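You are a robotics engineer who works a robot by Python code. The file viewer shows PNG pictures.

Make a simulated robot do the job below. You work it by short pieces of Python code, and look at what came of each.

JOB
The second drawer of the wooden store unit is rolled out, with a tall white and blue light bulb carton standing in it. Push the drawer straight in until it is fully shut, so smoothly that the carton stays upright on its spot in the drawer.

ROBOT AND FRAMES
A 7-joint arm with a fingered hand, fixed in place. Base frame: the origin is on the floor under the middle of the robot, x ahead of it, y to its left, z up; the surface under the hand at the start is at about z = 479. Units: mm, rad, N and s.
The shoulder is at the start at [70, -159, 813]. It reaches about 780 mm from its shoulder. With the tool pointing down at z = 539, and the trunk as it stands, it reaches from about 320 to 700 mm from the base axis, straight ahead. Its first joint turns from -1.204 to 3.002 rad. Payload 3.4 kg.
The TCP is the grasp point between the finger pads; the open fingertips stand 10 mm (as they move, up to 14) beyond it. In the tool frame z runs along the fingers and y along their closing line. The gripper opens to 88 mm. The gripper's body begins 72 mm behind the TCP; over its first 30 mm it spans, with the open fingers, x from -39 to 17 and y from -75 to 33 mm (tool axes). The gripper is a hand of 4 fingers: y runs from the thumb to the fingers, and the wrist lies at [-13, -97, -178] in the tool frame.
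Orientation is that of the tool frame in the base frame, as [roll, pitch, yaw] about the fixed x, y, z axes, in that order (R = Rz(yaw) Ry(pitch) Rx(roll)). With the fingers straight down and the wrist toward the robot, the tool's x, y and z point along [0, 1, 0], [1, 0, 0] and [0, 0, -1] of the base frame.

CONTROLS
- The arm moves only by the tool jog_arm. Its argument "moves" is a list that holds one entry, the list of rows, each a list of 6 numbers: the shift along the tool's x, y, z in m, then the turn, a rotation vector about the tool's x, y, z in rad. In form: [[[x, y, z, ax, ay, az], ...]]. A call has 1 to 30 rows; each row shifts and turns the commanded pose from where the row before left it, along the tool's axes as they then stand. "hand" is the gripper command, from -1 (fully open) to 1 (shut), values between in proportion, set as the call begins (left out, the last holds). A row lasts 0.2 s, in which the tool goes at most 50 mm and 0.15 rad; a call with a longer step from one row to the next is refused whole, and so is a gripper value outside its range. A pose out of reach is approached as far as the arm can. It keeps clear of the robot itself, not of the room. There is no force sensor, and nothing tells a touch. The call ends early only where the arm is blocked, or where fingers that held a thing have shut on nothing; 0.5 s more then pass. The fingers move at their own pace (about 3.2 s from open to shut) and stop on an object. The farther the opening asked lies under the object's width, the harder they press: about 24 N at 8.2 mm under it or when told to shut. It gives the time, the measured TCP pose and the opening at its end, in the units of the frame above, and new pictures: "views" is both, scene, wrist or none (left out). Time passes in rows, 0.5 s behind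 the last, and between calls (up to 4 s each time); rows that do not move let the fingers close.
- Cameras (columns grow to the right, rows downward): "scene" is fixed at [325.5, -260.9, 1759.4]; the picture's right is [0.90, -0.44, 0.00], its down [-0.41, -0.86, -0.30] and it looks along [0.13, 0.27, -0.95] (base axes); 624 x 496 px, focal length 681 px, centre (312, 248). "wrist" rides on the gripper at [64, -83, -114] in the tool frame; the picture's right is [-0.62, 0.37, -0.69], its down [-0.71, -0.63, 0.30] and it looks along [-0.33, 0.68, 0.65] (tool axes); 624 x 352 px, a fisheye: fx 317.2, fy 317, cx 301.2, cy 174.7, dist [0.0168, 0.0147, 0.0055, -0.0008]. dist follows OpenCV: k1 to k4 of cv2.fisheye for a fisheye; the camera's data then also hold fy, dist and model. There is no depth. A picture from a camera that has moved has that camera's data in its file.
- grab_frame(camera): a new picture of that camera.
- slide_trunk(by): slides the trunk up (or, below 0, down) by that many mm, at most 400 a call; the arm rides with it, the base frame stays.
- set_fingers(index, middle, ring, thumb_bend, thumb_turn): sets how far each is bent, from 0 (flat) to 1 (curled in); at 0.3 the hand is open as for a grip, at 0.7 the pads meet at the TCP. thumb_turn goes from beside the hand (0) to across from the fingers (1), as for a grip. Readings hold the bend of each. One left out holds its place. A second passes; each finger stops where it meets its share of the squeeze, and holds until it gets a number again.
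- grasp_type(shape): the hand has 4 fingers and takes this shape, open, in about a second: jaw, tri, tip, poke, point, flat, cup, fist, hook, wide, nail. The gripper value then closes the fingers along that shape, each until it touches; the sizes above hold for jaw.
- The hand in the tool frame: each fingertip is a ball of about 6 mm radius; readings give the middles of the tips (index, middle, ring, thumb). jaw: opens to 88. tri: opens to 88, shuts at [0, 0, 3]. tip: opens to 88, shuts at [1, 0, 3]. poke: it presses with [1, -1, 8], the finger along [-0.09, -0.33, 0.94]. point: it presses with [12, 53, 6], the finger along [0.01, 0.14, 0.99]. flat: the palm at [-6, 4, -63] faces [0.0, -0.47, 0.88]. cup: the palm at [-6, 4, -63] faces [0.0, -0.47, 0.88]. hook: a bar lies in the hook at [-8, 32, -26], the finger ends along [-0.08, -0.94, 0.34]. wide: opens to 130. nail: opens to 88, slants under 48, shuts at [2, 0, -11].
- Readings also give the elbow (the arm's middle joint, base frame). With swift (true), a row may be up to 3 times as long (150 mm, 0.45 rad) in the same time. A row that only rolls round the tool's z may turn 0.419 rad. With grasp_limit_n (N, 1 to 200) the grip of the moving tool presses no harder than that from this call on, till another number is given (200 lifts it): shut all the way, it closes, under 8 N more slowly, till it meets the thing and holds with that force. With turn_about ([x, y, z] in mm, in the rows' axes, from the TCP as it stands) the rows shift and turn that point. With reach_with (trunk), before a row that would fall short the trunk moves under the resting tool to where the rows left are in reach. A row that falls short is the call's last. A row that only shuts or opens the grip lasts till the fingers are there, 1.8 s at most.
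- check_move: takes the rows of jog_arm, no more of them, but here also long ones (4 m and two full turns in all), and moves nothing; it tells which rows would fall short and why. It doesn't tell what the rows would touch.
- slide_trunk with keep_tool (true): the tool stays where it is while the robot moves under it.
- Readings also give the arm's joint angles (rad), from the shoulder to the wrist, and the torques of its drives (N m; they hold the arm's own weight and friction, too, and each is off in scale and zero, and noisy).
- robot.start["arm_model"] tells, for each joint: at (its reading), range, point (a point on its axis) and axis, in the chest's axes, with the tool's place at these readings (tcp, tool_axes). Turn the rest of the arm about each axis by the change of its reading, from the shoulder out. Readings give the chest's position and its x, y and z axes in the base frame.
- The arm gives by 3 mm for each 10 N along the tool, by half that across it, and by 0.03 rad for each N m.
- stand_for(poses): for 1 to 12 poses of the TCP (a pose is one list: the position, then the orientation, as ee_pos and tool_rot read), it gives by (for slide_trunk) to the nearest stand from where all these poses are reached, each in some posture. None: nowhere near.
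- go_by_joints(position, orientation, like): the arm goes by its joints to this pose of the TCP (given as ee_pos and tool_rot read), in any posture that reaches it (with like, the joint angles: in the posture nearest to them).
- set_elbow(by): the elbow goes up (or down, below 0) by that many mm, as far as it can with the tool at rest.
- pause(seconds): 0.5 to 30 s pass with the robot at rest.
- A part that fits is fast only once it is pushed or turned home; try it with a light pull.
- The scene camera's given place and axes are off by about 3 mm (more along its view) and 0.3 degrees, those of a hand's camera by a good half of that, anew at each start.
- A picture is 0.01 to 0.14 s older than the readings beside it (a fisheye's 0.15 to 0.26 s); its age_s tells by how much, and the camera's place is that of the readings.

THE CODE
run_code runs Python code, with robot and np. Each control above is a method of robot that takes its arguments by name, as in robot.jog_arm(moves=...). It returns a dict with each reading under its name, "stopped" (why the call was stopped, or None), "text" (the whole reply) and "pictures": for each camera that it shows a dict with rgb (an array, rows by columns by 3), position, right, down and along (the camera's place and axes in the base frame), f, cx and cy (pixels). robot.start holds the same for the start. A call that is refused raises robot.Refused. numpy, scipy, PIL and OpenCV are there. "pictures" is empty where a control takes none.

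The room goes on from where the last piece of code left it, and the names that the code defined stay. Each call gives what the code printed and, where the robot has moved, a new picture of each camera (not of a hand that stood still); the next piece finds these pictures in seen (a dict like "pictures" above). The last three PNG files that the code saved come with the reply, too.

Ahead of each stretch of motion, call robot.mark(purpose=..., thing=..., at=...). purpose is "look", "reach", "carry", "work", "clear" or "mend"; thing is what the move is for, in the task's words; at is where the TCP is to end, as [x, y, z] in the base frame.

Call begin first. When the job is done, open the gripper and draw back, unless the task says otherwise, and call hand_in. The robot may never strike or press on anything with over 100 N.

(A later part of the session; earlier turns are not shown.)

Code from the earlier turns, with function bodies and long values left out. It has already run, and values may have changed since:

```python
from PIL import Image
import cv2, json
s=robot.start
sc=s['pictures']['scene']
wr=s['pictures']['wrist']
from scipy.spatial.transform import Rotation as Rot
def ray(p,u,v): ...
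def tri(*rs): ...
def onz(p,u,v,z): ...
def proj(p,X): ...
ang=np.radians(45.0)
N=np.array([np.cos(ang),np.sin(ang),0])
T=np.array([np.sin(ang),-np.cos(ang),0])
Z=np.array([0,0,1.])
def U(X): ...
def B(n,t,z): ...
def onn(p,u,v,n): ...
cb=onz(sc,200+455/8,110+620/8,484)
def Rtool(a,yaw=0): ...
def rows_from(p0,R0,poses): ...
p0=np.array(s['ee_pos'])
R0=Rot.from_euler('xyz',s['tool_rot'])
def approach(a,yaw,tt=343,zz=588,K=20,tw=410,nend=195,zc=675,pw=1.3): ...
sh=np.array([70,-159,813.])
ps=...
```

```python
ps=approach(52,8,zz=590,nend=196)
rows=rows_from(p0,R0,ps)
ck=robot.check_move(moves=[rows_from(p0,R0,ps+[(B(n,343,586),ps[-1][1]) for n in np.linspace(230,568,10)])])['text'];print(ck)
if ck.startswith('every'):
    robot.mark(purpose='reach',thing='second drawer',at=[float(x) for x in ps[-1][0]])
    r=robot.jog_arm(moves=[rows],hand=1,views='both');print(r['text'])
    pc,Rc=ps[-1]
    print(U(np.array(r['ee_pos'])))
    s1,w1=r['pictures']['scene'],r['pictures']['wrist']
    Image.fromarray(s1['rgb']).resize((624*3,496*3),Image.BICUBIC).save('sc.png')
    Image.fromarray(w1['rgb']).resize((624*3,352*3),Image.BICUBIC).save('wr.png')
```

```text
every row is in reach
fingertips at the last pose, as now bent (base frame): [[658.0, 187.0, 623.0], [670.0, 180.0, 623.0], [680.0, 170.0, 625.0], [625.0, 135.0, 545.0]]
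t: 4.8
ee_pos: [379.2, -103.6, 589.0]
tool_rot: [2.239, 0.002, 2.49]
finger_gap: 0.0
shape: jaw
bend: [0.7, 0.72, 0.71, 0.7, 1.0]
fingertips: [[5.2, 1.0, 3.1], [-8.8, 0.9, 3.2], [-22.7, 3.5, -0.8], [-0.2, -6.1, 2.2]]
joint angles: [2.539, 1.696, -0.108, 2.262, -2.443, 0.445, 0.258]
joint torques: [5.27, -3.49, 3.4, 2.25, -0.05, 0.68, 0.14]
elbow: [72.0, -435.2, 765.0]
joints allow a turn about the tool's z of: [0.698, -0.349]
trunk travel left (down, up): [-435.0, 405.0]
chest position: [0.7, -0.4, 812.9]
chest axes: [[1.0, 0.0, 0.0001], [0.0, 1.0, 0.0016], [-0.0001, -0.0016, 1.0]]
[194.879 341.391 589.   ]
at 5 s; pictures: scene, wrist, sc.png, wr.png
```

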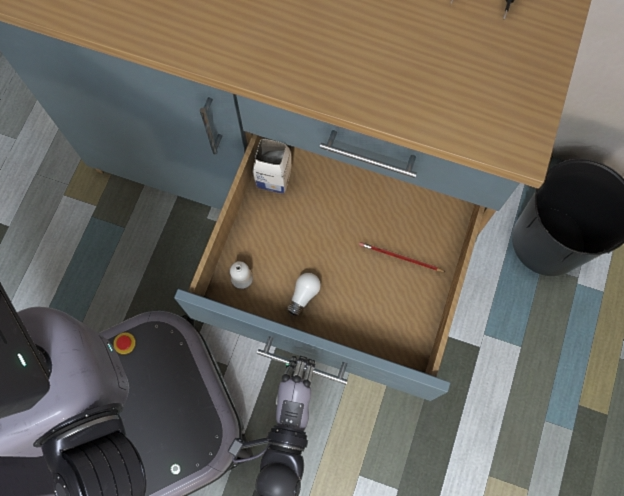

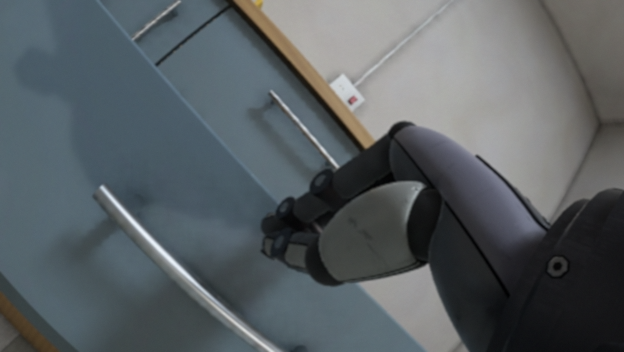

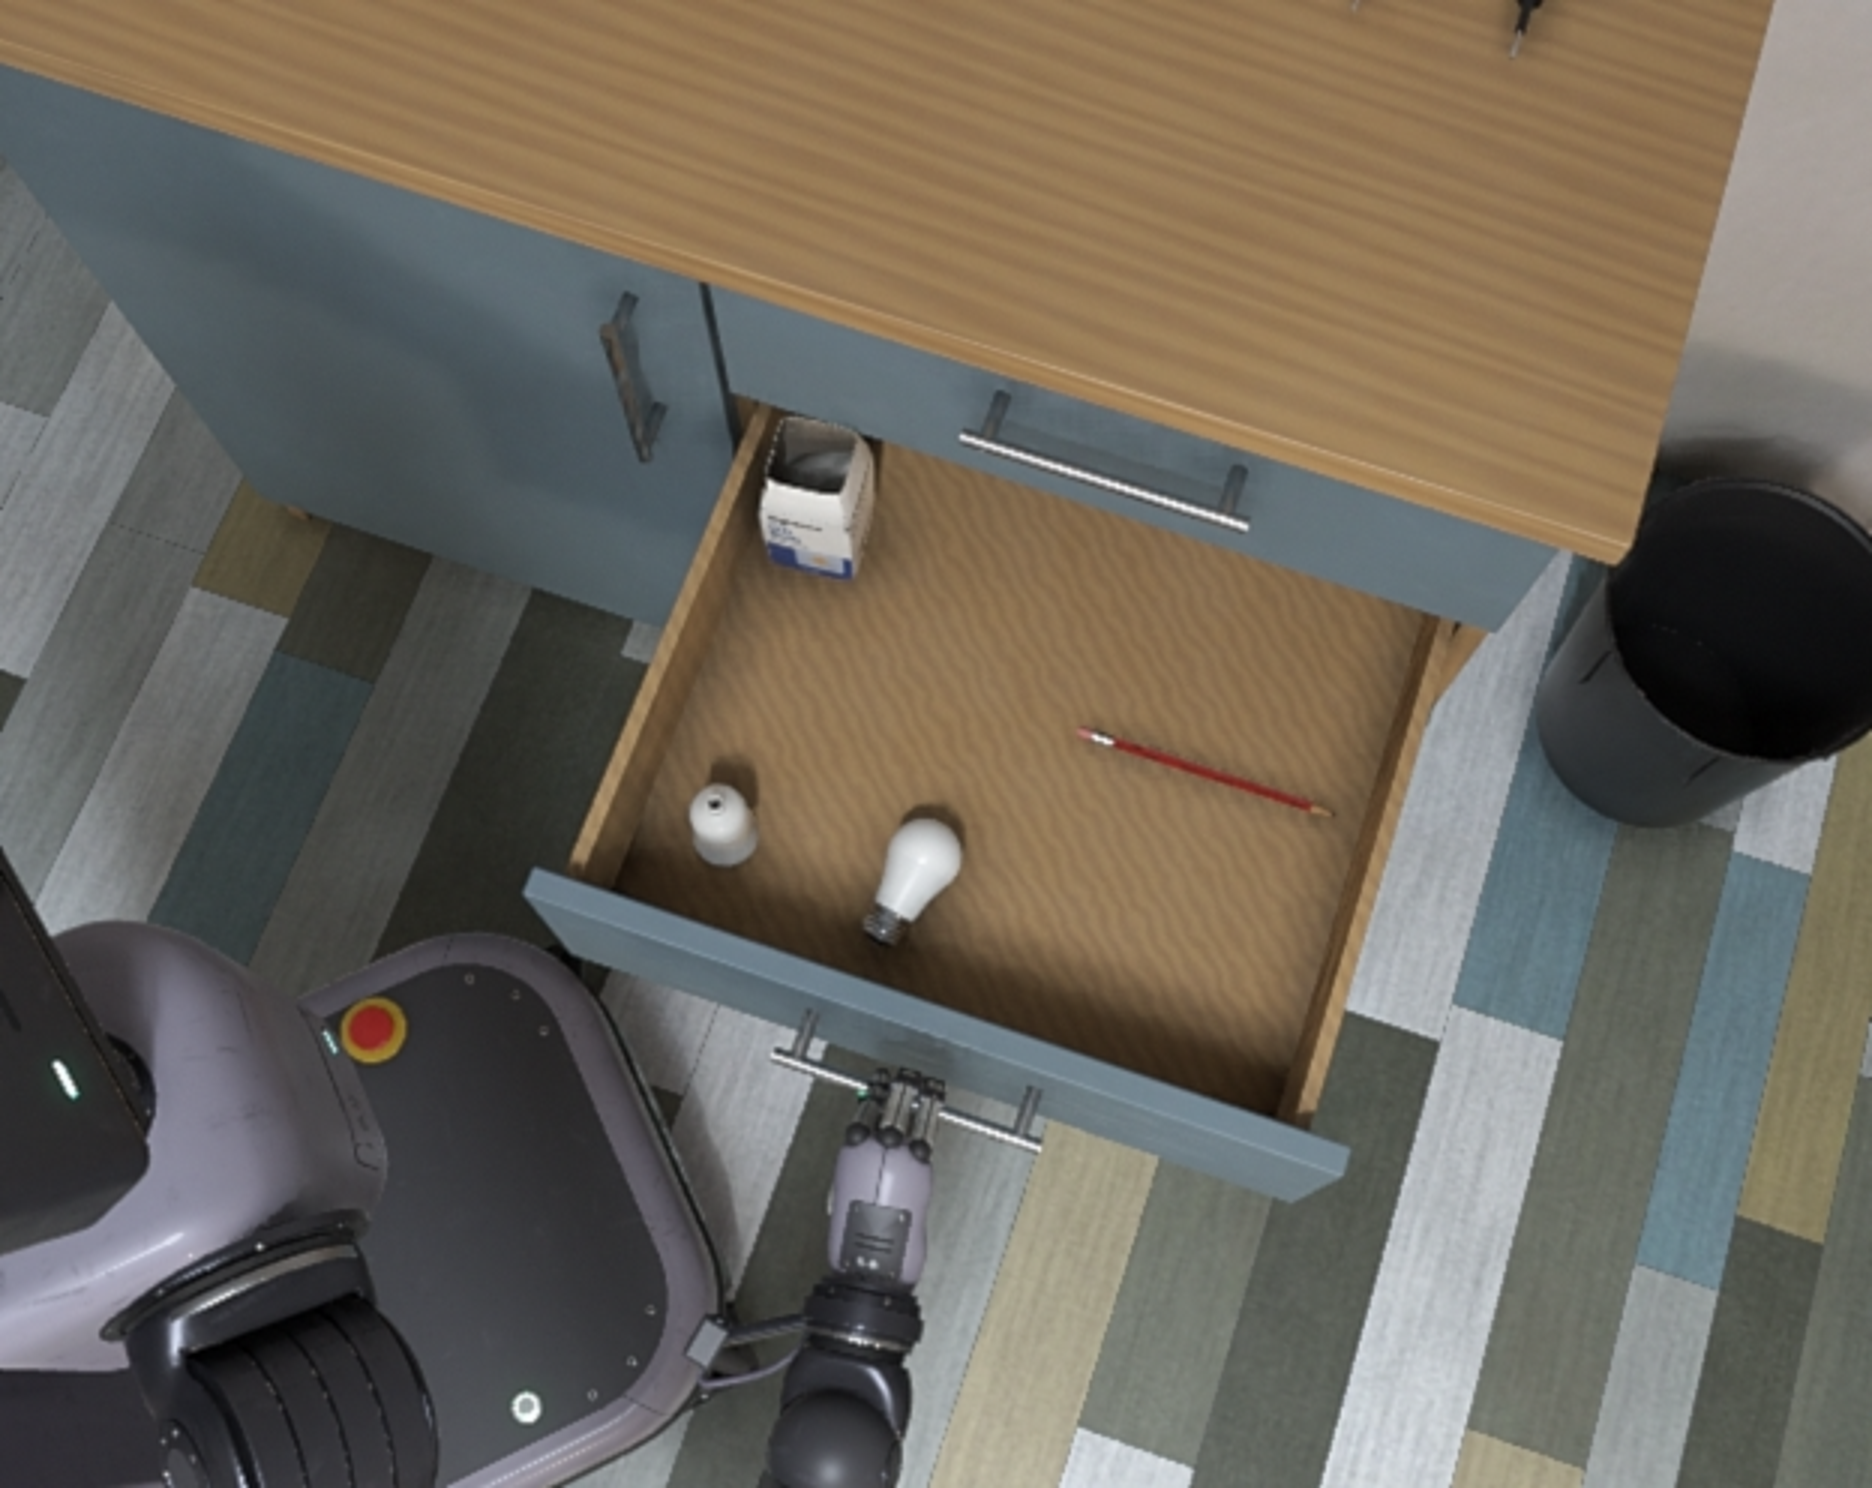

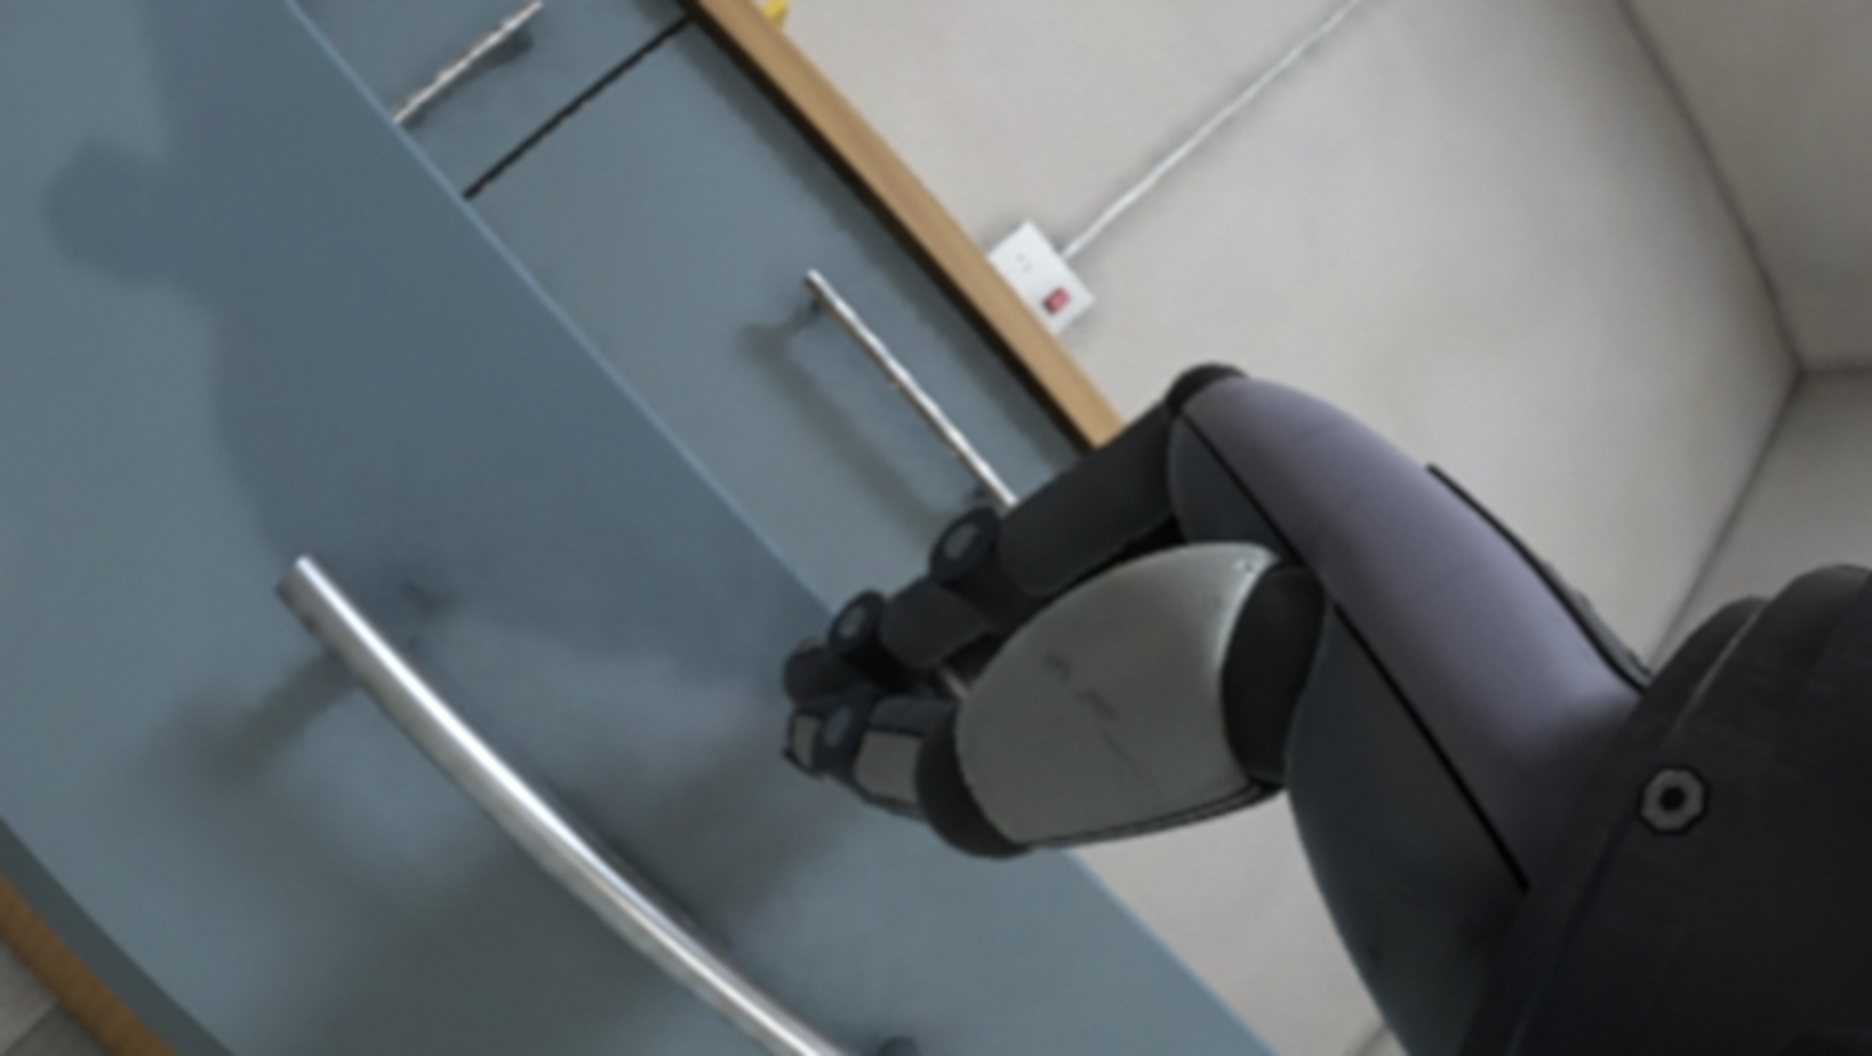

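```python
for n,a,b in [('h2 left',(773,1053),(292,570)),('h1 left',(961,435),(811,275))]:
    X,e=tri(ray(s1,a[0]/3,a[1]/3),ray(w1,b[0]/3,b[1]/3));print(n,U(X),e)
print('top edge',[U(onn(w1,u/3,v/3,228)) for u,v in [(297,0),(468,200),(825,598),(1075,850),(1280,1052)]])
print('bottom edge',[U(onn(w1,u/3,v/3,228)) for u,v in [(0,818),(235,1054)]])
for zf in (479,484):
    a=U(onz(s1,771/3,562/3,zf));b=U(onz(s1,853/3,579/3,zf));print('carton',a,b)
for z in (585,595,605):
    print(z,np.array([U(onz(s1,u/3,v/3,z)) for u,v in [(766,478),(840,493),(858,433),(783,417)]]))
Image.fromarray(s1['rgb'][125:205,235:315]).resize((960,960),Image.BICUBIC).save('c.png')
```

```text
h2 left [198.012 260.242 535.621] [2.1, 2.1]
h1 left [536.955 261.182 714.47 ] [2.7, 2.7]
top edge [array([228.   , 163.887, 598.842]), array([228.   , 226.996, 598.881]), array([228.   , 333.053, 598.421]), array([228.   , 413.965, 599.406]), array([228.   , 512.094, 599.601])]
bottom edge [array([228.   , 240.509, 425.132]), array([228.   , 315.724, 426.059])]
carton [515.686 132.668 479.   ] [522.286 189.274 479.   ]
carton [513.851 133.769 484.   ] [520.425 190.154 484.   ]
585 [[529.166 132.954 585.   ]
 [534.794 180.436 585.   ]
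 [577.556 176.992 585.   ]
 [572.426 128.188 585.   ]]
595 [[525.049 135.352 595.   ]
 [530.629 182.43  595.   ]
 [573.027 179.015 595.   ]
 [567.941 130.627 595.   ]]
605 [[520.932 137.751 605.   ]
 [526.464 184.424 605.   ]
 [568.498 181.039 605.   ]
 [563.456 133.066 605.   ]]
at 5 s; pictures: c.png
```

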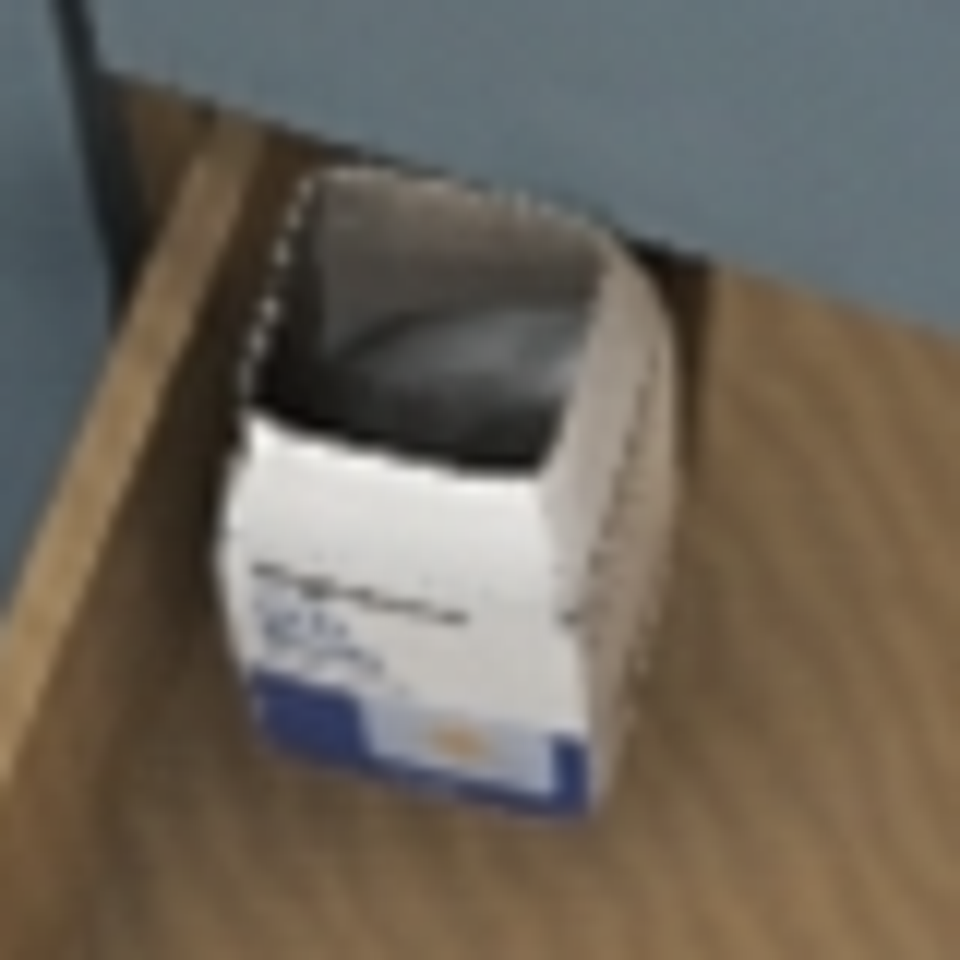

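```python
pm=np.array(r['ee_pos']);Rm=Rot.from_euler('xyz',r['tool_rot'])
for nme,(u,v),x in [('tip',(812,675),5),('dip',(853,622),12),('pip',(960,543),13)]:
    o,d=ray(w1,u/3,v/3);ot=Rm.inv().apply(o-pm);dt=Rm.inv().apply(d);X=ot+dt*(x-ot[0])/dt[0];print(nme,X,U(Rm.apply(X)))
def sm(u): u=np.clip(u,0,1);return u*u*(3-2*u)
steps=np.array([1.5,3.5,4.5,4.5,4,4,4,4,4,4,4,3.5,2.5,1])
ns=196+np.cumsum(steps)
ps=[(B(n,343,590-15*sm((i+1)/5)),Rc) for i,n in enumerate(ns)]
robot.mark(purpose='work',thing='second drawer',at=[float(x) for x in ps[-1][0]])
r=robot.jog_arm(moves=[rows_from(pc,Rc,ps)],views='both');print(r['text'])
pc,Rc=ps[-1];print(U(pc),U(np.array(r['ee_pos'])))
s2,w2=r['pictures']['scene'],r['pictures']['wrist']
Image.fromarray(s2['rgb']).resize((624*3,496*3),Image.BICUBIC).save('sc.png')
Image.fromarray(np.hstack([s1['rgb'][115:205,235:315],s2['rgb'][115:205,235:315]])).resize((1600,900),Image.BICUBIC).save('c.png')
```

```text
tip [5.    2.549 5.972] [ 5.544 -5.788 -1.709]
dip [ 12.      2.817 -11.274] [ -8.643 -10.963   9.172]
pip [ 13.     11.851 -30.498] [-18.19  -10.726  28.172]
t: 7.4
ee_pos: [406.0, -78.5, 574.5]
tool_rot: [2.235, 0.001, 2.491]
finger_gap: 0.0
shape: jaw
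bend: [0.7, 0.72, 0.71, 0.68, 1.0]
fingertips: [[5.2, 1.0, 3.1], [-9.1, -1.4, 2.1], [-22.7, 2.2, -0.4], [-1.6, -6.9, 1.7]]
joint angles: [2.957, 1.927, -0.435, 2.183, -2.857, 0.291, 0.593]
joint torques: [5.44, -3.56, 3.94, 3.4, -0.04, 0.66, 0.18]
elbow: [77.0, -414.0, 701.6]
out of reach, approached as far as the arm can: row 11 (row 11: joint 1, 5 at its end (1 is at the shoulder); short by 5.0 mm and 0.0 rad)
joints allow a turn about the tool's z of: [0.873, 0.0]
trunk travel left (down, up): [-435.0, 405.0]
chest position: [0.3, -1.7, 812.8]
chest axes: [[1.0, 0.0, 0.0004], [0.0, 1.0, 0.0019], [-0.0004, -0.0019, 1.0]]
[245. 343. 575.] [231.577 342.593 574.5  ]
at 7 s; pictures: scene, wrist, sc.png, c.png
```

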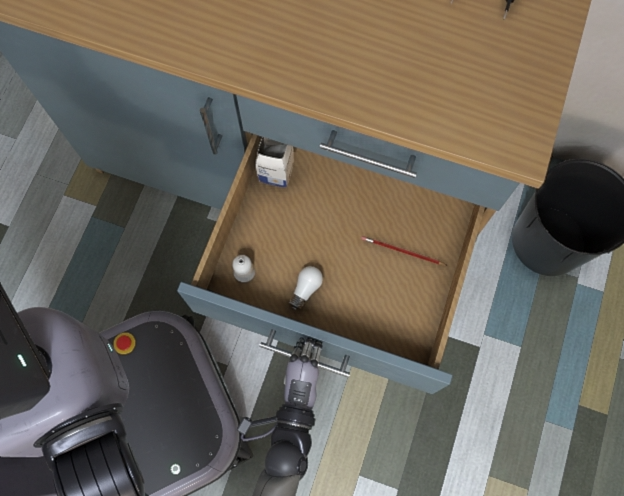

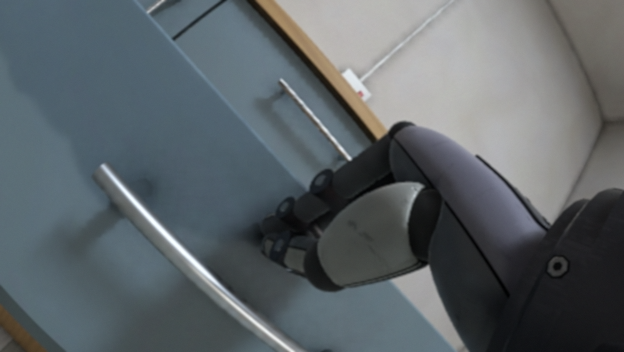

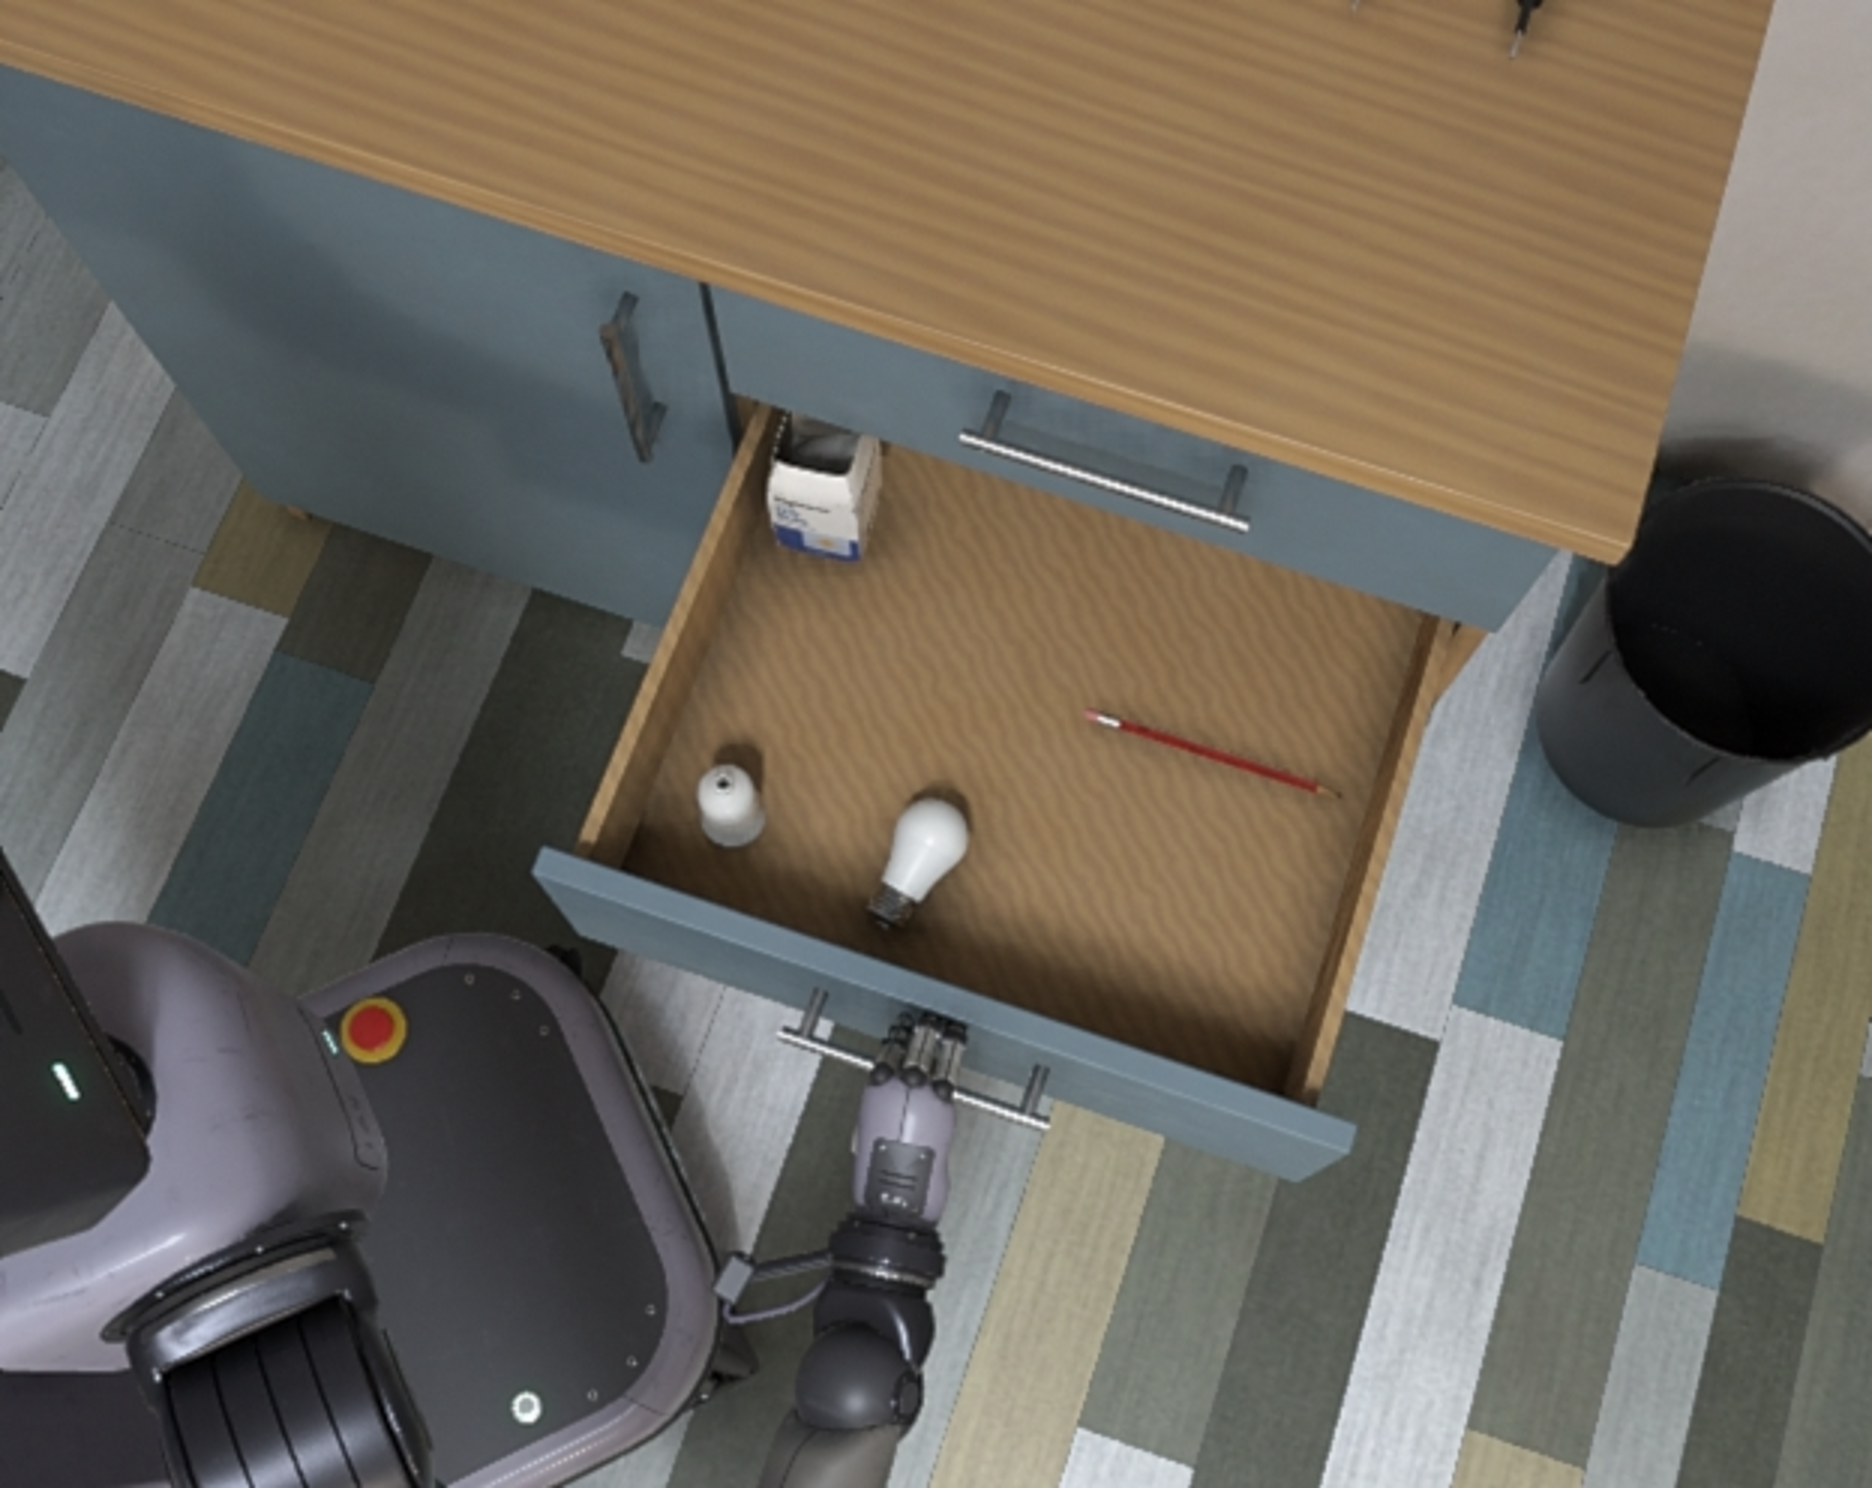

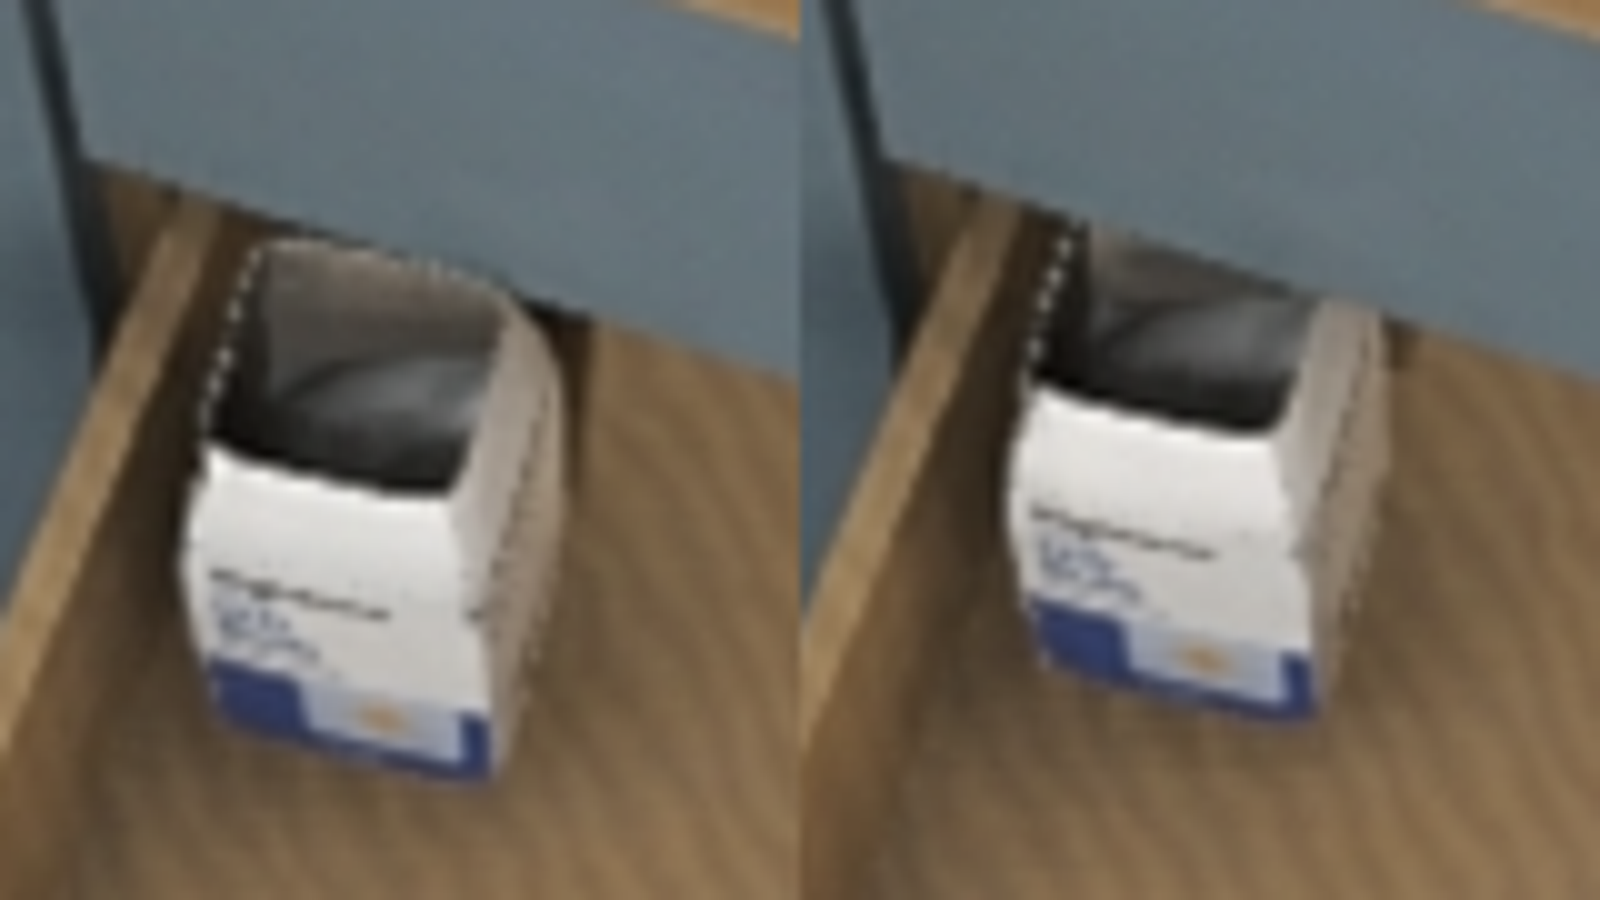

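```python
from scipy.optimize import least_squares
am=s['arm_model'];AT=np.array(am['at']);PT=np.array(am['point']);AX=np.array(am['axis']);RG=np.array(am['range'])
ch=np.array([0,0,812.7])
def fk(q):
    R=np.eye(3);t=np.zeros(3);pts=[]
    for i in range(7):
        pts.append(R@PT[i]+t+ch)
        Ri=Rot.from_rotvec(AX[i]/np.linalg.norm(AX[i])*(q[i]-AT[i])).as_matrix()
        t=t+R@(PT[i]-Ri@PT[i]);R=R@Ri
    return R@np.array(am['tcp'])+t+ch,Rot.from_matrix(R@np.array(am['tool_axes']).T),pts
q=np.array(r['joint angles']);f=fk(q);print(f[0],f[1].as_euler('xyz'),f[2][3])
def ik(p,R,ez,q0):
    def res(q):
        a,b,c=fk(q);return np.r_[a-p,200*(b*R.inv()).as_rotvec(),0.3*(c[3][2]-ez)]
    o=least_squares(res,q0);return o.x,o.cost
for ez in (700,740,780,820,860):
    qq=q.copy()
    for e in np.linspace(700,ez,8): qq,_=ik(B(232,343,575),Rc,e,qq)
    print('elbow',ez)
    for n in (232,280,340,400,460,520,565):
        qq,c=ik(B(n,343,575),Rc,ez,qq);print('  ',n,qq,round(c,2),fk(qq)[2][3].round())
pm=np.array(r['ee_pos']);Rm=Rot.from_euler('xyz',r['tool_rot'])
for K in (10,30):
    print(robot.check_move(moves=[rows_from(pm,Rm,[(pm+N*d,Rm) for d in np.linspace(0,330,K+1)[1:]])])['text'])
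```

```text
[405.132 -77.161 575.607] [2.237 0.002 2.488] [  75.04  -416.335  701.489]
elbow 700
   232 [ 2.962  1.933 -0.432  2.169 -2.909  0.305  0.648] 0.0 [  75. -416.  700.]
   280 [ 3.523  1.962 -0.977  2.093 -2.43   0.253  0.236] 0.0 [ 132. -408.  700.]
   340 [ 3.939  2.113 -1.359  1.96  -1.96   0.254 -0.148] 0.0 [ 194. -383.  700.]
   400 [ 4.129  2.303 -1.511  1.786 -1.746  0.269 -0.284] 0.0 [ 244. -347.  700.]
   460 [ 4.224  2.504 -1.568  1.569 -1.733  0.271 -0.231] 0.0 [ 283. -302.  700.]
   520 [ 4.275  2.719 -1.582  1.294 -1.92   0.27   0.008] 0.0 [ 311. -247.  700.]
   565 [ 4.293  2.905 -1.568  1.02  -2.223  0.289  0.332] 0.0 [ 324. -196.  700.]
elbow 740
   232 [ 3.416  1.779 -0.966  2.169 -2.346  0.401  0.166] 0.0 [ 107. -427.  740.]
   280 [ 4.044  1.904 -1.569  2.092 -1.99   0.403 -0.106] 0.0 [ 163. -413.  740.]
   340 [ 4.298  2.114 -1.785  1.96  -1.703  0.427 -0.285] 0.0 [ 221. -383.  740.]
   400 [ 4.394  2.323 -1.846  1.786 -1.56   0.442 -0.325] 0.0 [ 268. -344.  740.]
   460 [ 4.442  2.53  -1.869  1.569 -1.526  0.443 -0.259] 0.0 [ 303. -296.  740.]
   520 [ 4.47   2.749 -1.894  1.294 -1.593  0.441 -0.084] 0.0 [ 328. -240.  740.]
   565 [ 4.484  2.94  -1.942  1.02  -1.708  0.458  0.141] 0.0 [ 339. -188.  740.]
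elbow 780
   232 [ 4.465  1.769 -2.095  2.169 -2.018  0.562 -0.076] 0.0 [ 143. -428.  780.]
   280 [ 4.578  1.964 -2.176  2.092 -1.765  0.584 -0.227] 0.0 [ 195. -408.  780.]
   340 [ 4.617  2.19  -2.173  1.959 -1.554  0.61  -0.306] 0.0 [ 249. -372.  780.]
   400 [ 4.633  2.401 -2.158  1.786 -1.431  0.621 -0.298] 0.0 [ 290. -329.  780.]
   460 [ 4.643  2.611 -2.158  1.569 -1.375  0.621 -0.217] 0.0 [ 321. -279.  780.]
   520 [ 4.652  2.838 -2.206  1.294 -1.367  0.626 -0.051] 0.0 [ 342. -220.  780.]
   565 [ 4.664  3.055 -2.341  1.02  -1.345  0.661  0.158] 0.0 [ 349. -162.  780.]
elbow 820
   232 [ 4.999  1.939 -2.719  2.168 -1.804  0.763 -0.192] 0.0 [ 184. -415.  820.]
   280 [ 4.904  2.122 -2.584  2.092 -1.607  0.789 -0.264] 0.0 [ 230. -389.  820.]
   340 [ 4.854  2.334 -2.488  1.959 -1.429  0.809 -0.282] 0.0 [ 277. -348.  820.]
   400 [ 4.83   2.539 -2.439  1.786 -1.308  0.816 -0.238] 0.0 [ 311. -302.  820.]
   460 [ 4.819  2.753 -2.443  1.569 -1.224  0.818 -0.134] 0.0 [ 336. -247.  820.]
   520 [ 4.821  3.011 -2.551  1.294 -1.132  0.843  0.056] 0.0 [ 350. -179.  820.]
   565 [ 4.841  3.449 -3.102  1.021 -0.743  1.021  0.435] 0.05 [337. -73. 819.]
elbow 860
   232 [ 5.158  2.197 -2.99   2.168 -1.625  1.019 -0.239] 0.0 [ 233. -382.  860.]
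   280 [ 5.075  2.359 -2.858  2.092 -1.458  1.038 -0.252] 0.0 [ 270. -350.  860.]
   340 [ 5.018  2.555 -2.755  1.959 -1.292  1.048 -0.218] 0.0 [ 305. -304.  860.]
   400 [ 4.987  2.759 -2.715  1.786 -1.157  1.051 -0.135] 0.0 [ 330. -252.  860.]
   460 [ 4.975  3.008 -2.771  1.569 -1.014  1.075  0.019] 0.0 [ 345. -185.  860.]
   520 [ 4.957  3.398 -3.078  1.301 -0.732  1.158  0.33 ] 4.2 [338. -85. 851.]
   565 [ 4.871  3.451 -3.092  1.064 -0.731  1.016  0.419] 60.67 [337. -72. 827.]
would fall short: row 1, 2, 3, 4, 5, 6, 7, 8, 9, 10 (row 1: joint 1, 5 at its end (1 is at the shoulder); short by 32.0 mm and 0.0 rad; another posture of the arm reaches the last pose; with reach_with the robot looks for a place from which the rows are in reach)
fingertips at the last pose, as now bent (base frame): [[637.0, 162.0, 574.0], [647.0, 152.0, 573.0], [658.0, 144.0, 577.0], [638.0, 154.0, 568.0]]
would fall short: row 1, 2, 3, 4, 5, 6, 7, 8, 9, 10, 11, 12, 13, 14, 15, 16, 17, 18, 19, 20, 21, 22, 23, 24, 25, 26, 27, 28, 29, 30 (row 1: joint 1, 5 at its end (1 is at the shoulder); short by 10.0 mm and 0.0 rad; another posture of the arm reaches the last pose; with reach_with the robot looks for a place from which the rows are in reach)
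fingertips at the last pose, as now bent (base frame): [[637.0, 161.0, 573.0], [647.0, 151.0, 572.0], [659.0, 143.0, 576.0], [639.0, 153.0, 568.0]]
at 7 s; pictures: scene, wrist
```

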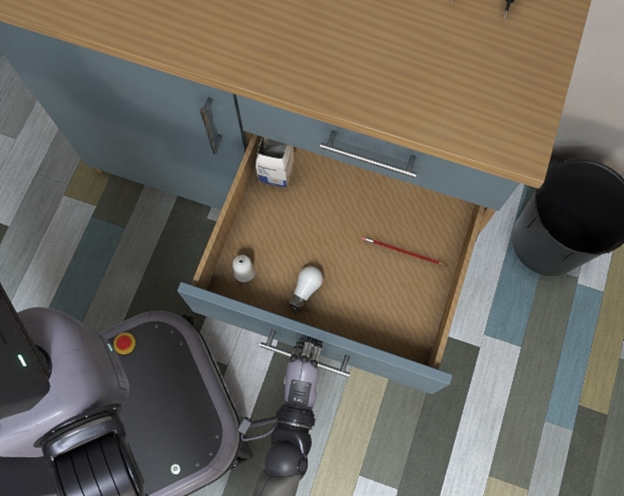

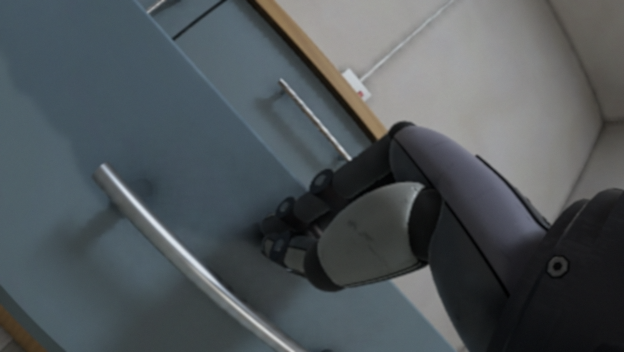

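```python
qg=np.array([1.32,1.37,1.05,2.17,-2.02,0.56,-0.08])
off=pm-fk(q)[0];print('off',off)
hp=np.array([[5,1,3],[-23,2,0],[0,-7,2],[0,-25,-20],[0,-38,-55],[64,-83,-114]],float)
for n,zz in ((222,575),(212,577),(200,580)):
  for ez in (750,780,810,840):
    qt,c=ik(B(n,343,zz)-off,Rc,ez,qg)
    path=[fk(q+(qt-q)*u) for u in np.linspace(0,1,11)]
    P=np.array([U(a+off) for a,_,_ in path])
    print(n,ez,qt,round(c,2));print('   n',P[:,0].round());print('   t',P[:,1].round());print('   z',P[:,2].round())
```

```text
off [ 0.868 -1.339 -1.107]
222 750 [ 0.262  1.404  2.165  2.188 -2.319  0.435  0.141] 0.0
   n [232. 203. 180. 165. 160. 164. 174. 188. 202. 214. 222.]
   t [343. 370. 390. 401. 405. 401. 391. 376. 361. 348. 343.]
   z [574. 566. 562. 561. 561. 562. 563. 565. 567. 571. 575.]
222 780 [ 1.258  1.415  1.107  2.188 -2.075  0.555 -0.042] 0.0
   n [232. 212. 195. 183. 177. 175. 178. 186. 196. 209. 222.]
   t [343. 359. 372. 382. 387. 388. 385. 378. 368. 356. 343.]
   z [574. 569. 567. 566. 566. 568. 569. 570. 572. 573. 575.]
222 810 [ 1.813  1.297  0.486  2.188 -1.898  0.7   -0.15 ] 0.0
   n [232. 215. 201. 191. 185. 183. 185. 191. 199. 210. 222.]
   t [343. 353. 361. 368. 372. 373. 372. 369. 363. 354. 343.]
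   z [574. 571. 570. 570. 571. 573. 574. 576. 576. 576. 575.]
222 840 [ 1.995  1.124  0.228  2.188 -1.753  0.871 -0.213] 0.0
   n [232. 214. 200. 190. 184. 182. 184. 190. 198. 209. 222.]
   t [343. 350. 356. 361. 364. 366. 366. 363. 359. 352. 343.]
   z [574. 571. 571. 572. 575. 577. 579. 581. 581. 579. 575.]
212 750 [-0.044  1.41   2.474  2.205 -2.413  0.433  0.219] 0.0
   n [232. 201. 176. 160. 156. 161. 173. 187. 200. 209. 212.]
   t [343. 372. 392. 403. 405. 398. 385. 369. 353. 343. 343.]
   z [574. 566. 562. 561. 562. 563. 564. 565. 569. 573. 577.]
212 780 [ 1.113  1.463  1.254  2.205 -2.149  0.545  0.014] 0.0
   n [232. 211. 194. 181. 173. 170. 173. 179. 189. 200. 212.]
   t [343. 360. 373. 382. 386. 387. 384. 377. 367. 355. 343.]
   z [574. 569. 567. 566. 566. 568. 569. 571. 572. 574. 577.]
212 810 [ 1.866  1.346  0.433  2.205 -1.958  0.685 -0.113] 0.0
   n [232. 216. 203. 193. 187. 184. 184. 187. 193. 202. 212.]
   t [343. 352. 359. 364. 367. 368. 367. 365. 359. 352. 343.]
   z [574. 571. 570. 570. 571. 573. 575. 576. 577. 577. 577.]
212 840 [ 2.045  1.172  0.178  2.205 -1.805  0.852 -0.19 ] 0.0
   n [232. 215. 201. 191. 185. 182. 183. 186. 193. 202. 212.]
   t [343. 349. 353. 357. 360. 361. 361. 359. 356. 350. 343.]
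   z [574. 572. 571. 572. 575. 577. 579. 581. 581. 580. 577.]
200 750 [-0.408  1.395  2.844  2.224 -2.532  0.433  0.322] 0.0
   n [232. 198. 171. 155. 153. 161. 175. 189. 200. 205. 200.]
   t [343. 374. 394. 404. 402. 391. 374. 355. 341. 336. 343.]
   z [574. 565. 561. 561. 562. 563. 564. 567. 572. 577. 580.]
200 780 [ 0.606  1.512  1.765  2.224 -2.247  0.535  0.091] 0.0
   n [232. 207. 186. 171. 161. 159. 162. 169. 179. 190. 200.]
   t [343. 363. 378. 388. 393. 392. 387. 378. 366. 354. 343.]
   z [574. 569. 566. 565. 566. 567. 569. 571. 573. 576. 580.]
200 810 [ 1.979  1.407  0.325  2.225 -2.038  0.666 -0.059] 0.0
   n [232. 217. 205. 196. 189. 185. 183. 184. 188. 193. 200.]
   t [343. 349. 354. 358. 361. 361. 361. 359. 355. 350. 343.]
   z [574. 572. 571. 571. 572. 574. 576. 577. 579. 580. 580.]
200 840 [ 2.13   1.231  0.097  2.225 -1.873  0.828 -0.155] 0.0
   n [232. 216. 203. 194. 187. 183. 181. 183. 187. 193. 200.]
   t [343. 347. 350. 352. 354. 355. 355. 354. 352. 348. 343.]
   z [574. 572. 572. 573. 575. 577. 580. 581. 582. 582. 580.]
at 7 s; pictures: none, as the robot has not moved
```

```python
tgt=B(218,343,575)
robot.mark(purpose='mend',thing='second drawer',at=[float(x) for x in tgt])
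r=robot.jog_arm(moves=[rows_from(pm,Rm,[(pm-N*d,Rm) for d in (5,14)])]);print(r['text'])
q=np.array(r['joint angles']);pm=np.array(r['ee_pos']);off=pm-fk(q)[0]
qt,c=ik(tgt-off,Rc,820,qg)
P=np.array([U(fk(q+(qt-q)*u)[0]+off) for u in np.linspace(0,1,11)]);print(qt,P.T.round())
if P[:,0].max()<225 and P[:,2].min()>566:
    r=robot.go_by_joints(position=[float(x) for x in tgt],orientation=[float(x) for x in Rc.as_euler('xyz')],like=[float(x) for x in qt]);print(r['text'])
    pc=tgt;print(U(np.array(r['ee_pos'])))
    print(robot.check_move(moves=[rows_from(pc,Rc,[(pc+N*d,Rc) for d in np.linspace(0,350,31)[1:]])])['text'])
```

```text
t: 8.5
ee_pos: [394.9, -87.6, 574.7]
tool_rot: [2.235, 0.002, 2.488]
finger_gap: 0.0
shape: jaw
bend: [0.7, 0.72, 0.71, 0.68, 1.0]
fingertips: [[5.2, 1.0, 3.1], [-9.7, 0.1, 2.8], [-22.6, 2.9, -0.1], [-1.0, -6.1, 1.9]]
joint angles: [2.859, 1.873, -0.37, 2.203, -2.749, 0.337, 0.494]
joint torques: [4.82, -4.63, 3.79, 2.88, 0.0, 0.77, 0.13]
elbow: [71.1, -422.8, 718.5]
joints allow a turn about the tool's z of: [0.873, 0.0]
trunk travel left (down, up): [-435.0, 405.0]
chest position: [-0.3, -1.0, 813.0]
chest axes: [[1.0, 0.0, 0.0001], [0.0, 1.0, 0.0015], [-0.0001, -0.0015, 1.0]]
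[ 1.912  1.259  0.363  2.193 -1.866  0.748 -0.165] [[217. 205. 195. 188. 184. 183. 186. 191. 198. 207. 218.]
 [341. 349. 355. 360. 363. 365. 364. 362. 358. 351. 343.]
 [575. 573. 572. 573. 574. 575. 577. 577. 577. 577. 575.]]
t: 10.7
ee_pos: [396.5, -88.2, 574.6]
tool_rot: [2.23, -0.004, 2.498]
finger_gap: 0.0
shape: jaw
bend: [0.7, 0.71, 0.71, 0.7, 1.0]
fingertips: [[5.3, 1.6, 4.2], [-9.1, 1.0, 3.5], [-22.6, 2.9, -0.1], [0.5, -5.5, 2.7]]
joint angles: [1.936, 1.237, 0.325, 2.189, -1.854, 0.777, -0.168]
joint torques: [7.56, -1.78, 3.59, 1.64, -0.05, 0.89, 0.11]
elbow: [173.8, -419.9, 823.8]
trunk travel left (down, up): [-435.0, 405.0]
chest position: [-0.2, -1.0, 813.4]
chest axes: [[1.0, 0.0, -0.0002], [0.0, 1.0, 0.0015], [0.0002, -0.0015, 1.0]]
[218.001 342.735 574.6  ]
every row is in reach
fingertips at the last pose, as now bent (base frame): [[642.0, 166.0, 574.0], [652.0, 156.0, 574.0], [663.0, 147.0, 577.0], [643.0, 159.0, 569.0]]
at 11 s; pictures: scene, wrist
```

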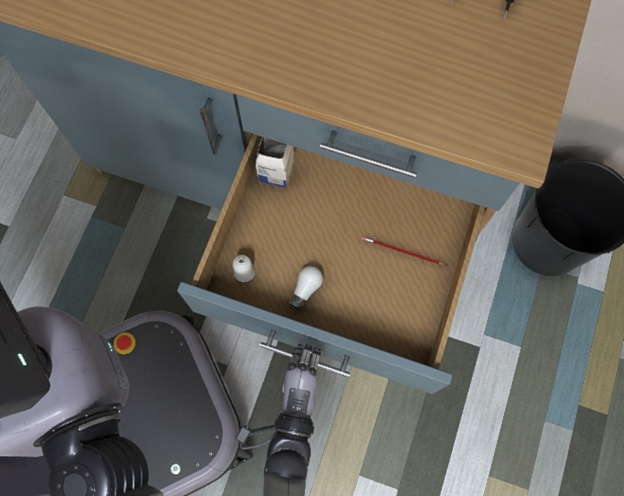

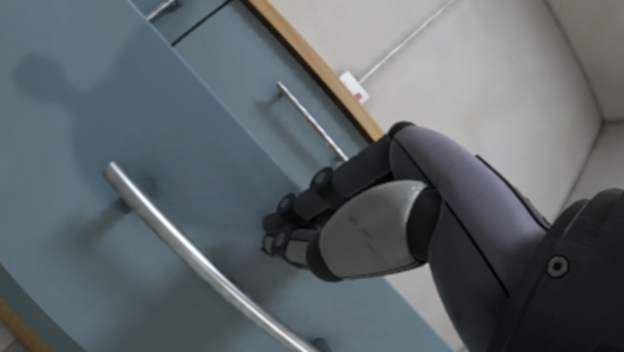

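```python
s3=seen['scene']
print([U(onz(s2,u/3,v/3,599)) for u,v in [(533,872),(1349,1153)]],U(onz(s2,1492/3,632/3,602)),U(onz(s2,200+348/8,110+168/8,602)))
def rect(p,n0,n1,t0,t1,z,k=4):
    nn,tt=np.meshgrid(np.arange(n1,n0,-1/k),np.arange(t0,t1,1/k),indexing='ij')
    X=nn[...,None]*N+tt[...,None]*T+z*Z-p['position']
    u=p['cx']+p['f']*(X@p['right'])/(X@p['along'])-.5;v=p['cy']+p['f']*(X@p['down'])/(X@p['along'])-.5
    return cv2.remap(np.ascontiguousarray(p['rgb']),u.astype('f4'),v.astype('f4'),cv2.INTER_CUBIC)
Image.fromarray(np.hstack([rect(p,270+d,400+d,250,350,500) for p,d in ((sc,0),(s1,0),(s2,14),(s3,14))])).save('c.png')
```

```text
[array([242.812,  96.659, 599.   ]), array([243.408, 590.669, 599.   ])] [571.15  587.614 602.   ] [569.574  95.328 602.   ]
at 11 s; pictures: c.png
```

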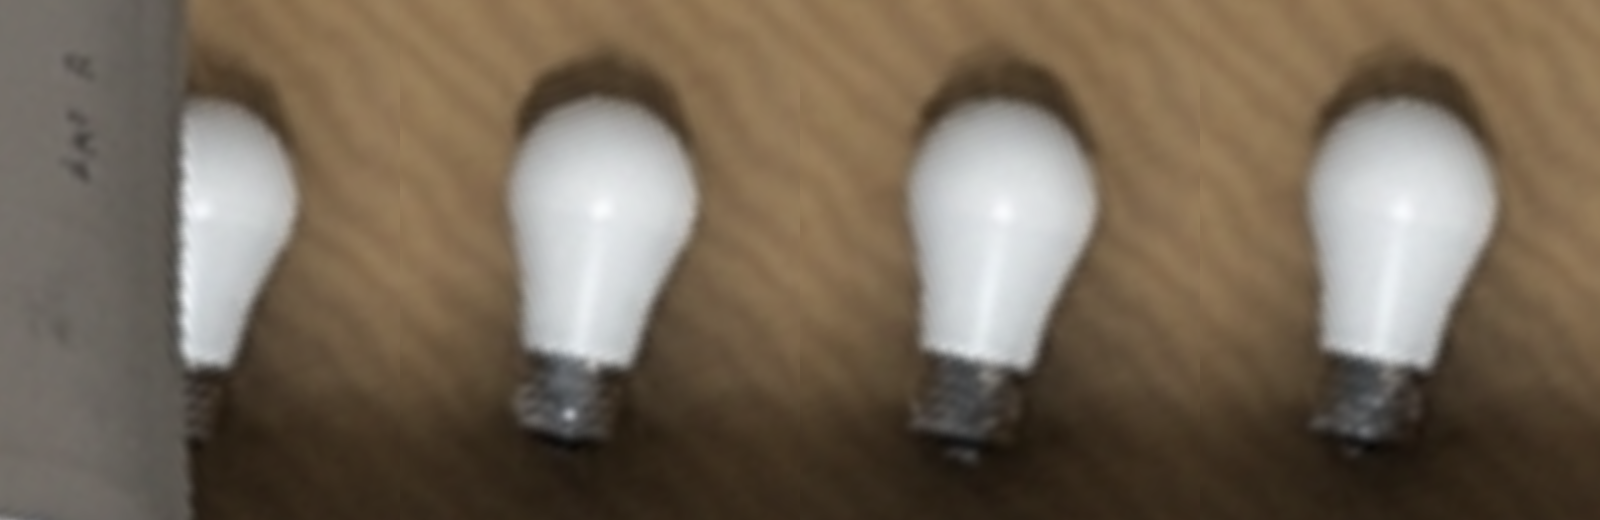

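```python
steps=np.array([2,3.5,4,4,4,5,6.5,8,9.5,10.5]+[11]*14+[10,8.5,6.5,4.5,2.5,1])
ps=[(pc+N*d,Rc) for d in np.cumsum(steps)]
rows=rows_from(pc,Rc,ps)
ck=robot.check_move(moves=[rows])['text'];print(ck)
if ck.startswith('every'):
    robot.mark(purpose='work',thing='second drawer',at=[float(x) for x in B(560,343,575)])
    r=robot.jog_arm(moves=[rows],views='both');print(r['text'])
    pc=ps[-1][0];print(U(pc),U(np.array(r['ee_pos'])))
    s4,w4=r['pictures']['scene'],r['pictures']['wrist']
    Image.fromarray(rect(s4,350,620,70,620,599,3)).save('c.png')
```

```text
every row is in reach
fingertips at the last pose, as now bent (base frame): [[567.0, 90.0, 574.0], [578.0, 81.0, 574.0], [588.0, 72.0, 577.0], [569.0, 83.0, 568.0]]
t: 19.5
ee_pos: [568.6, 83.0, 575.3]
tool_rot: [2.229, -0.003, 2.494]
finger_gap: 0.0
shape: jaw
bend: [0.7, 0.72, 0.71, 0.7, 1.0]
fingertips: [[6.2, 0.0, 2.9], [-8.9, -1.3, 2.0], [-22.6, 1.6, 0.3], [-0.9, -6.1, 1.6]]
joint angles: [1.613, 0.452, 0.817, 1.571, -1.281, 0.737, -0.175]
joint torques: [14.78, -0.53, 5.03, -1.42, -0.03, 0.76, 0.11]
elbow: [331.8, -263.5, 802.3]
joints allow a turn about the tool's z of: [6.283, -2.967]
trunk travel left (down, up): [-435.0, 405.0]
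chest position: [1.1, -0.6, 810.5]
chest axes: [[1.0, 0.0, -0.0004], [0.0, 1.0, 0.0013], [0.0004, -0.0013, 1.0]]
[462. 343. 575.] [460.751 343.371 575.3  ]
at 20 s; pictures: scene, wrist, c.png
```

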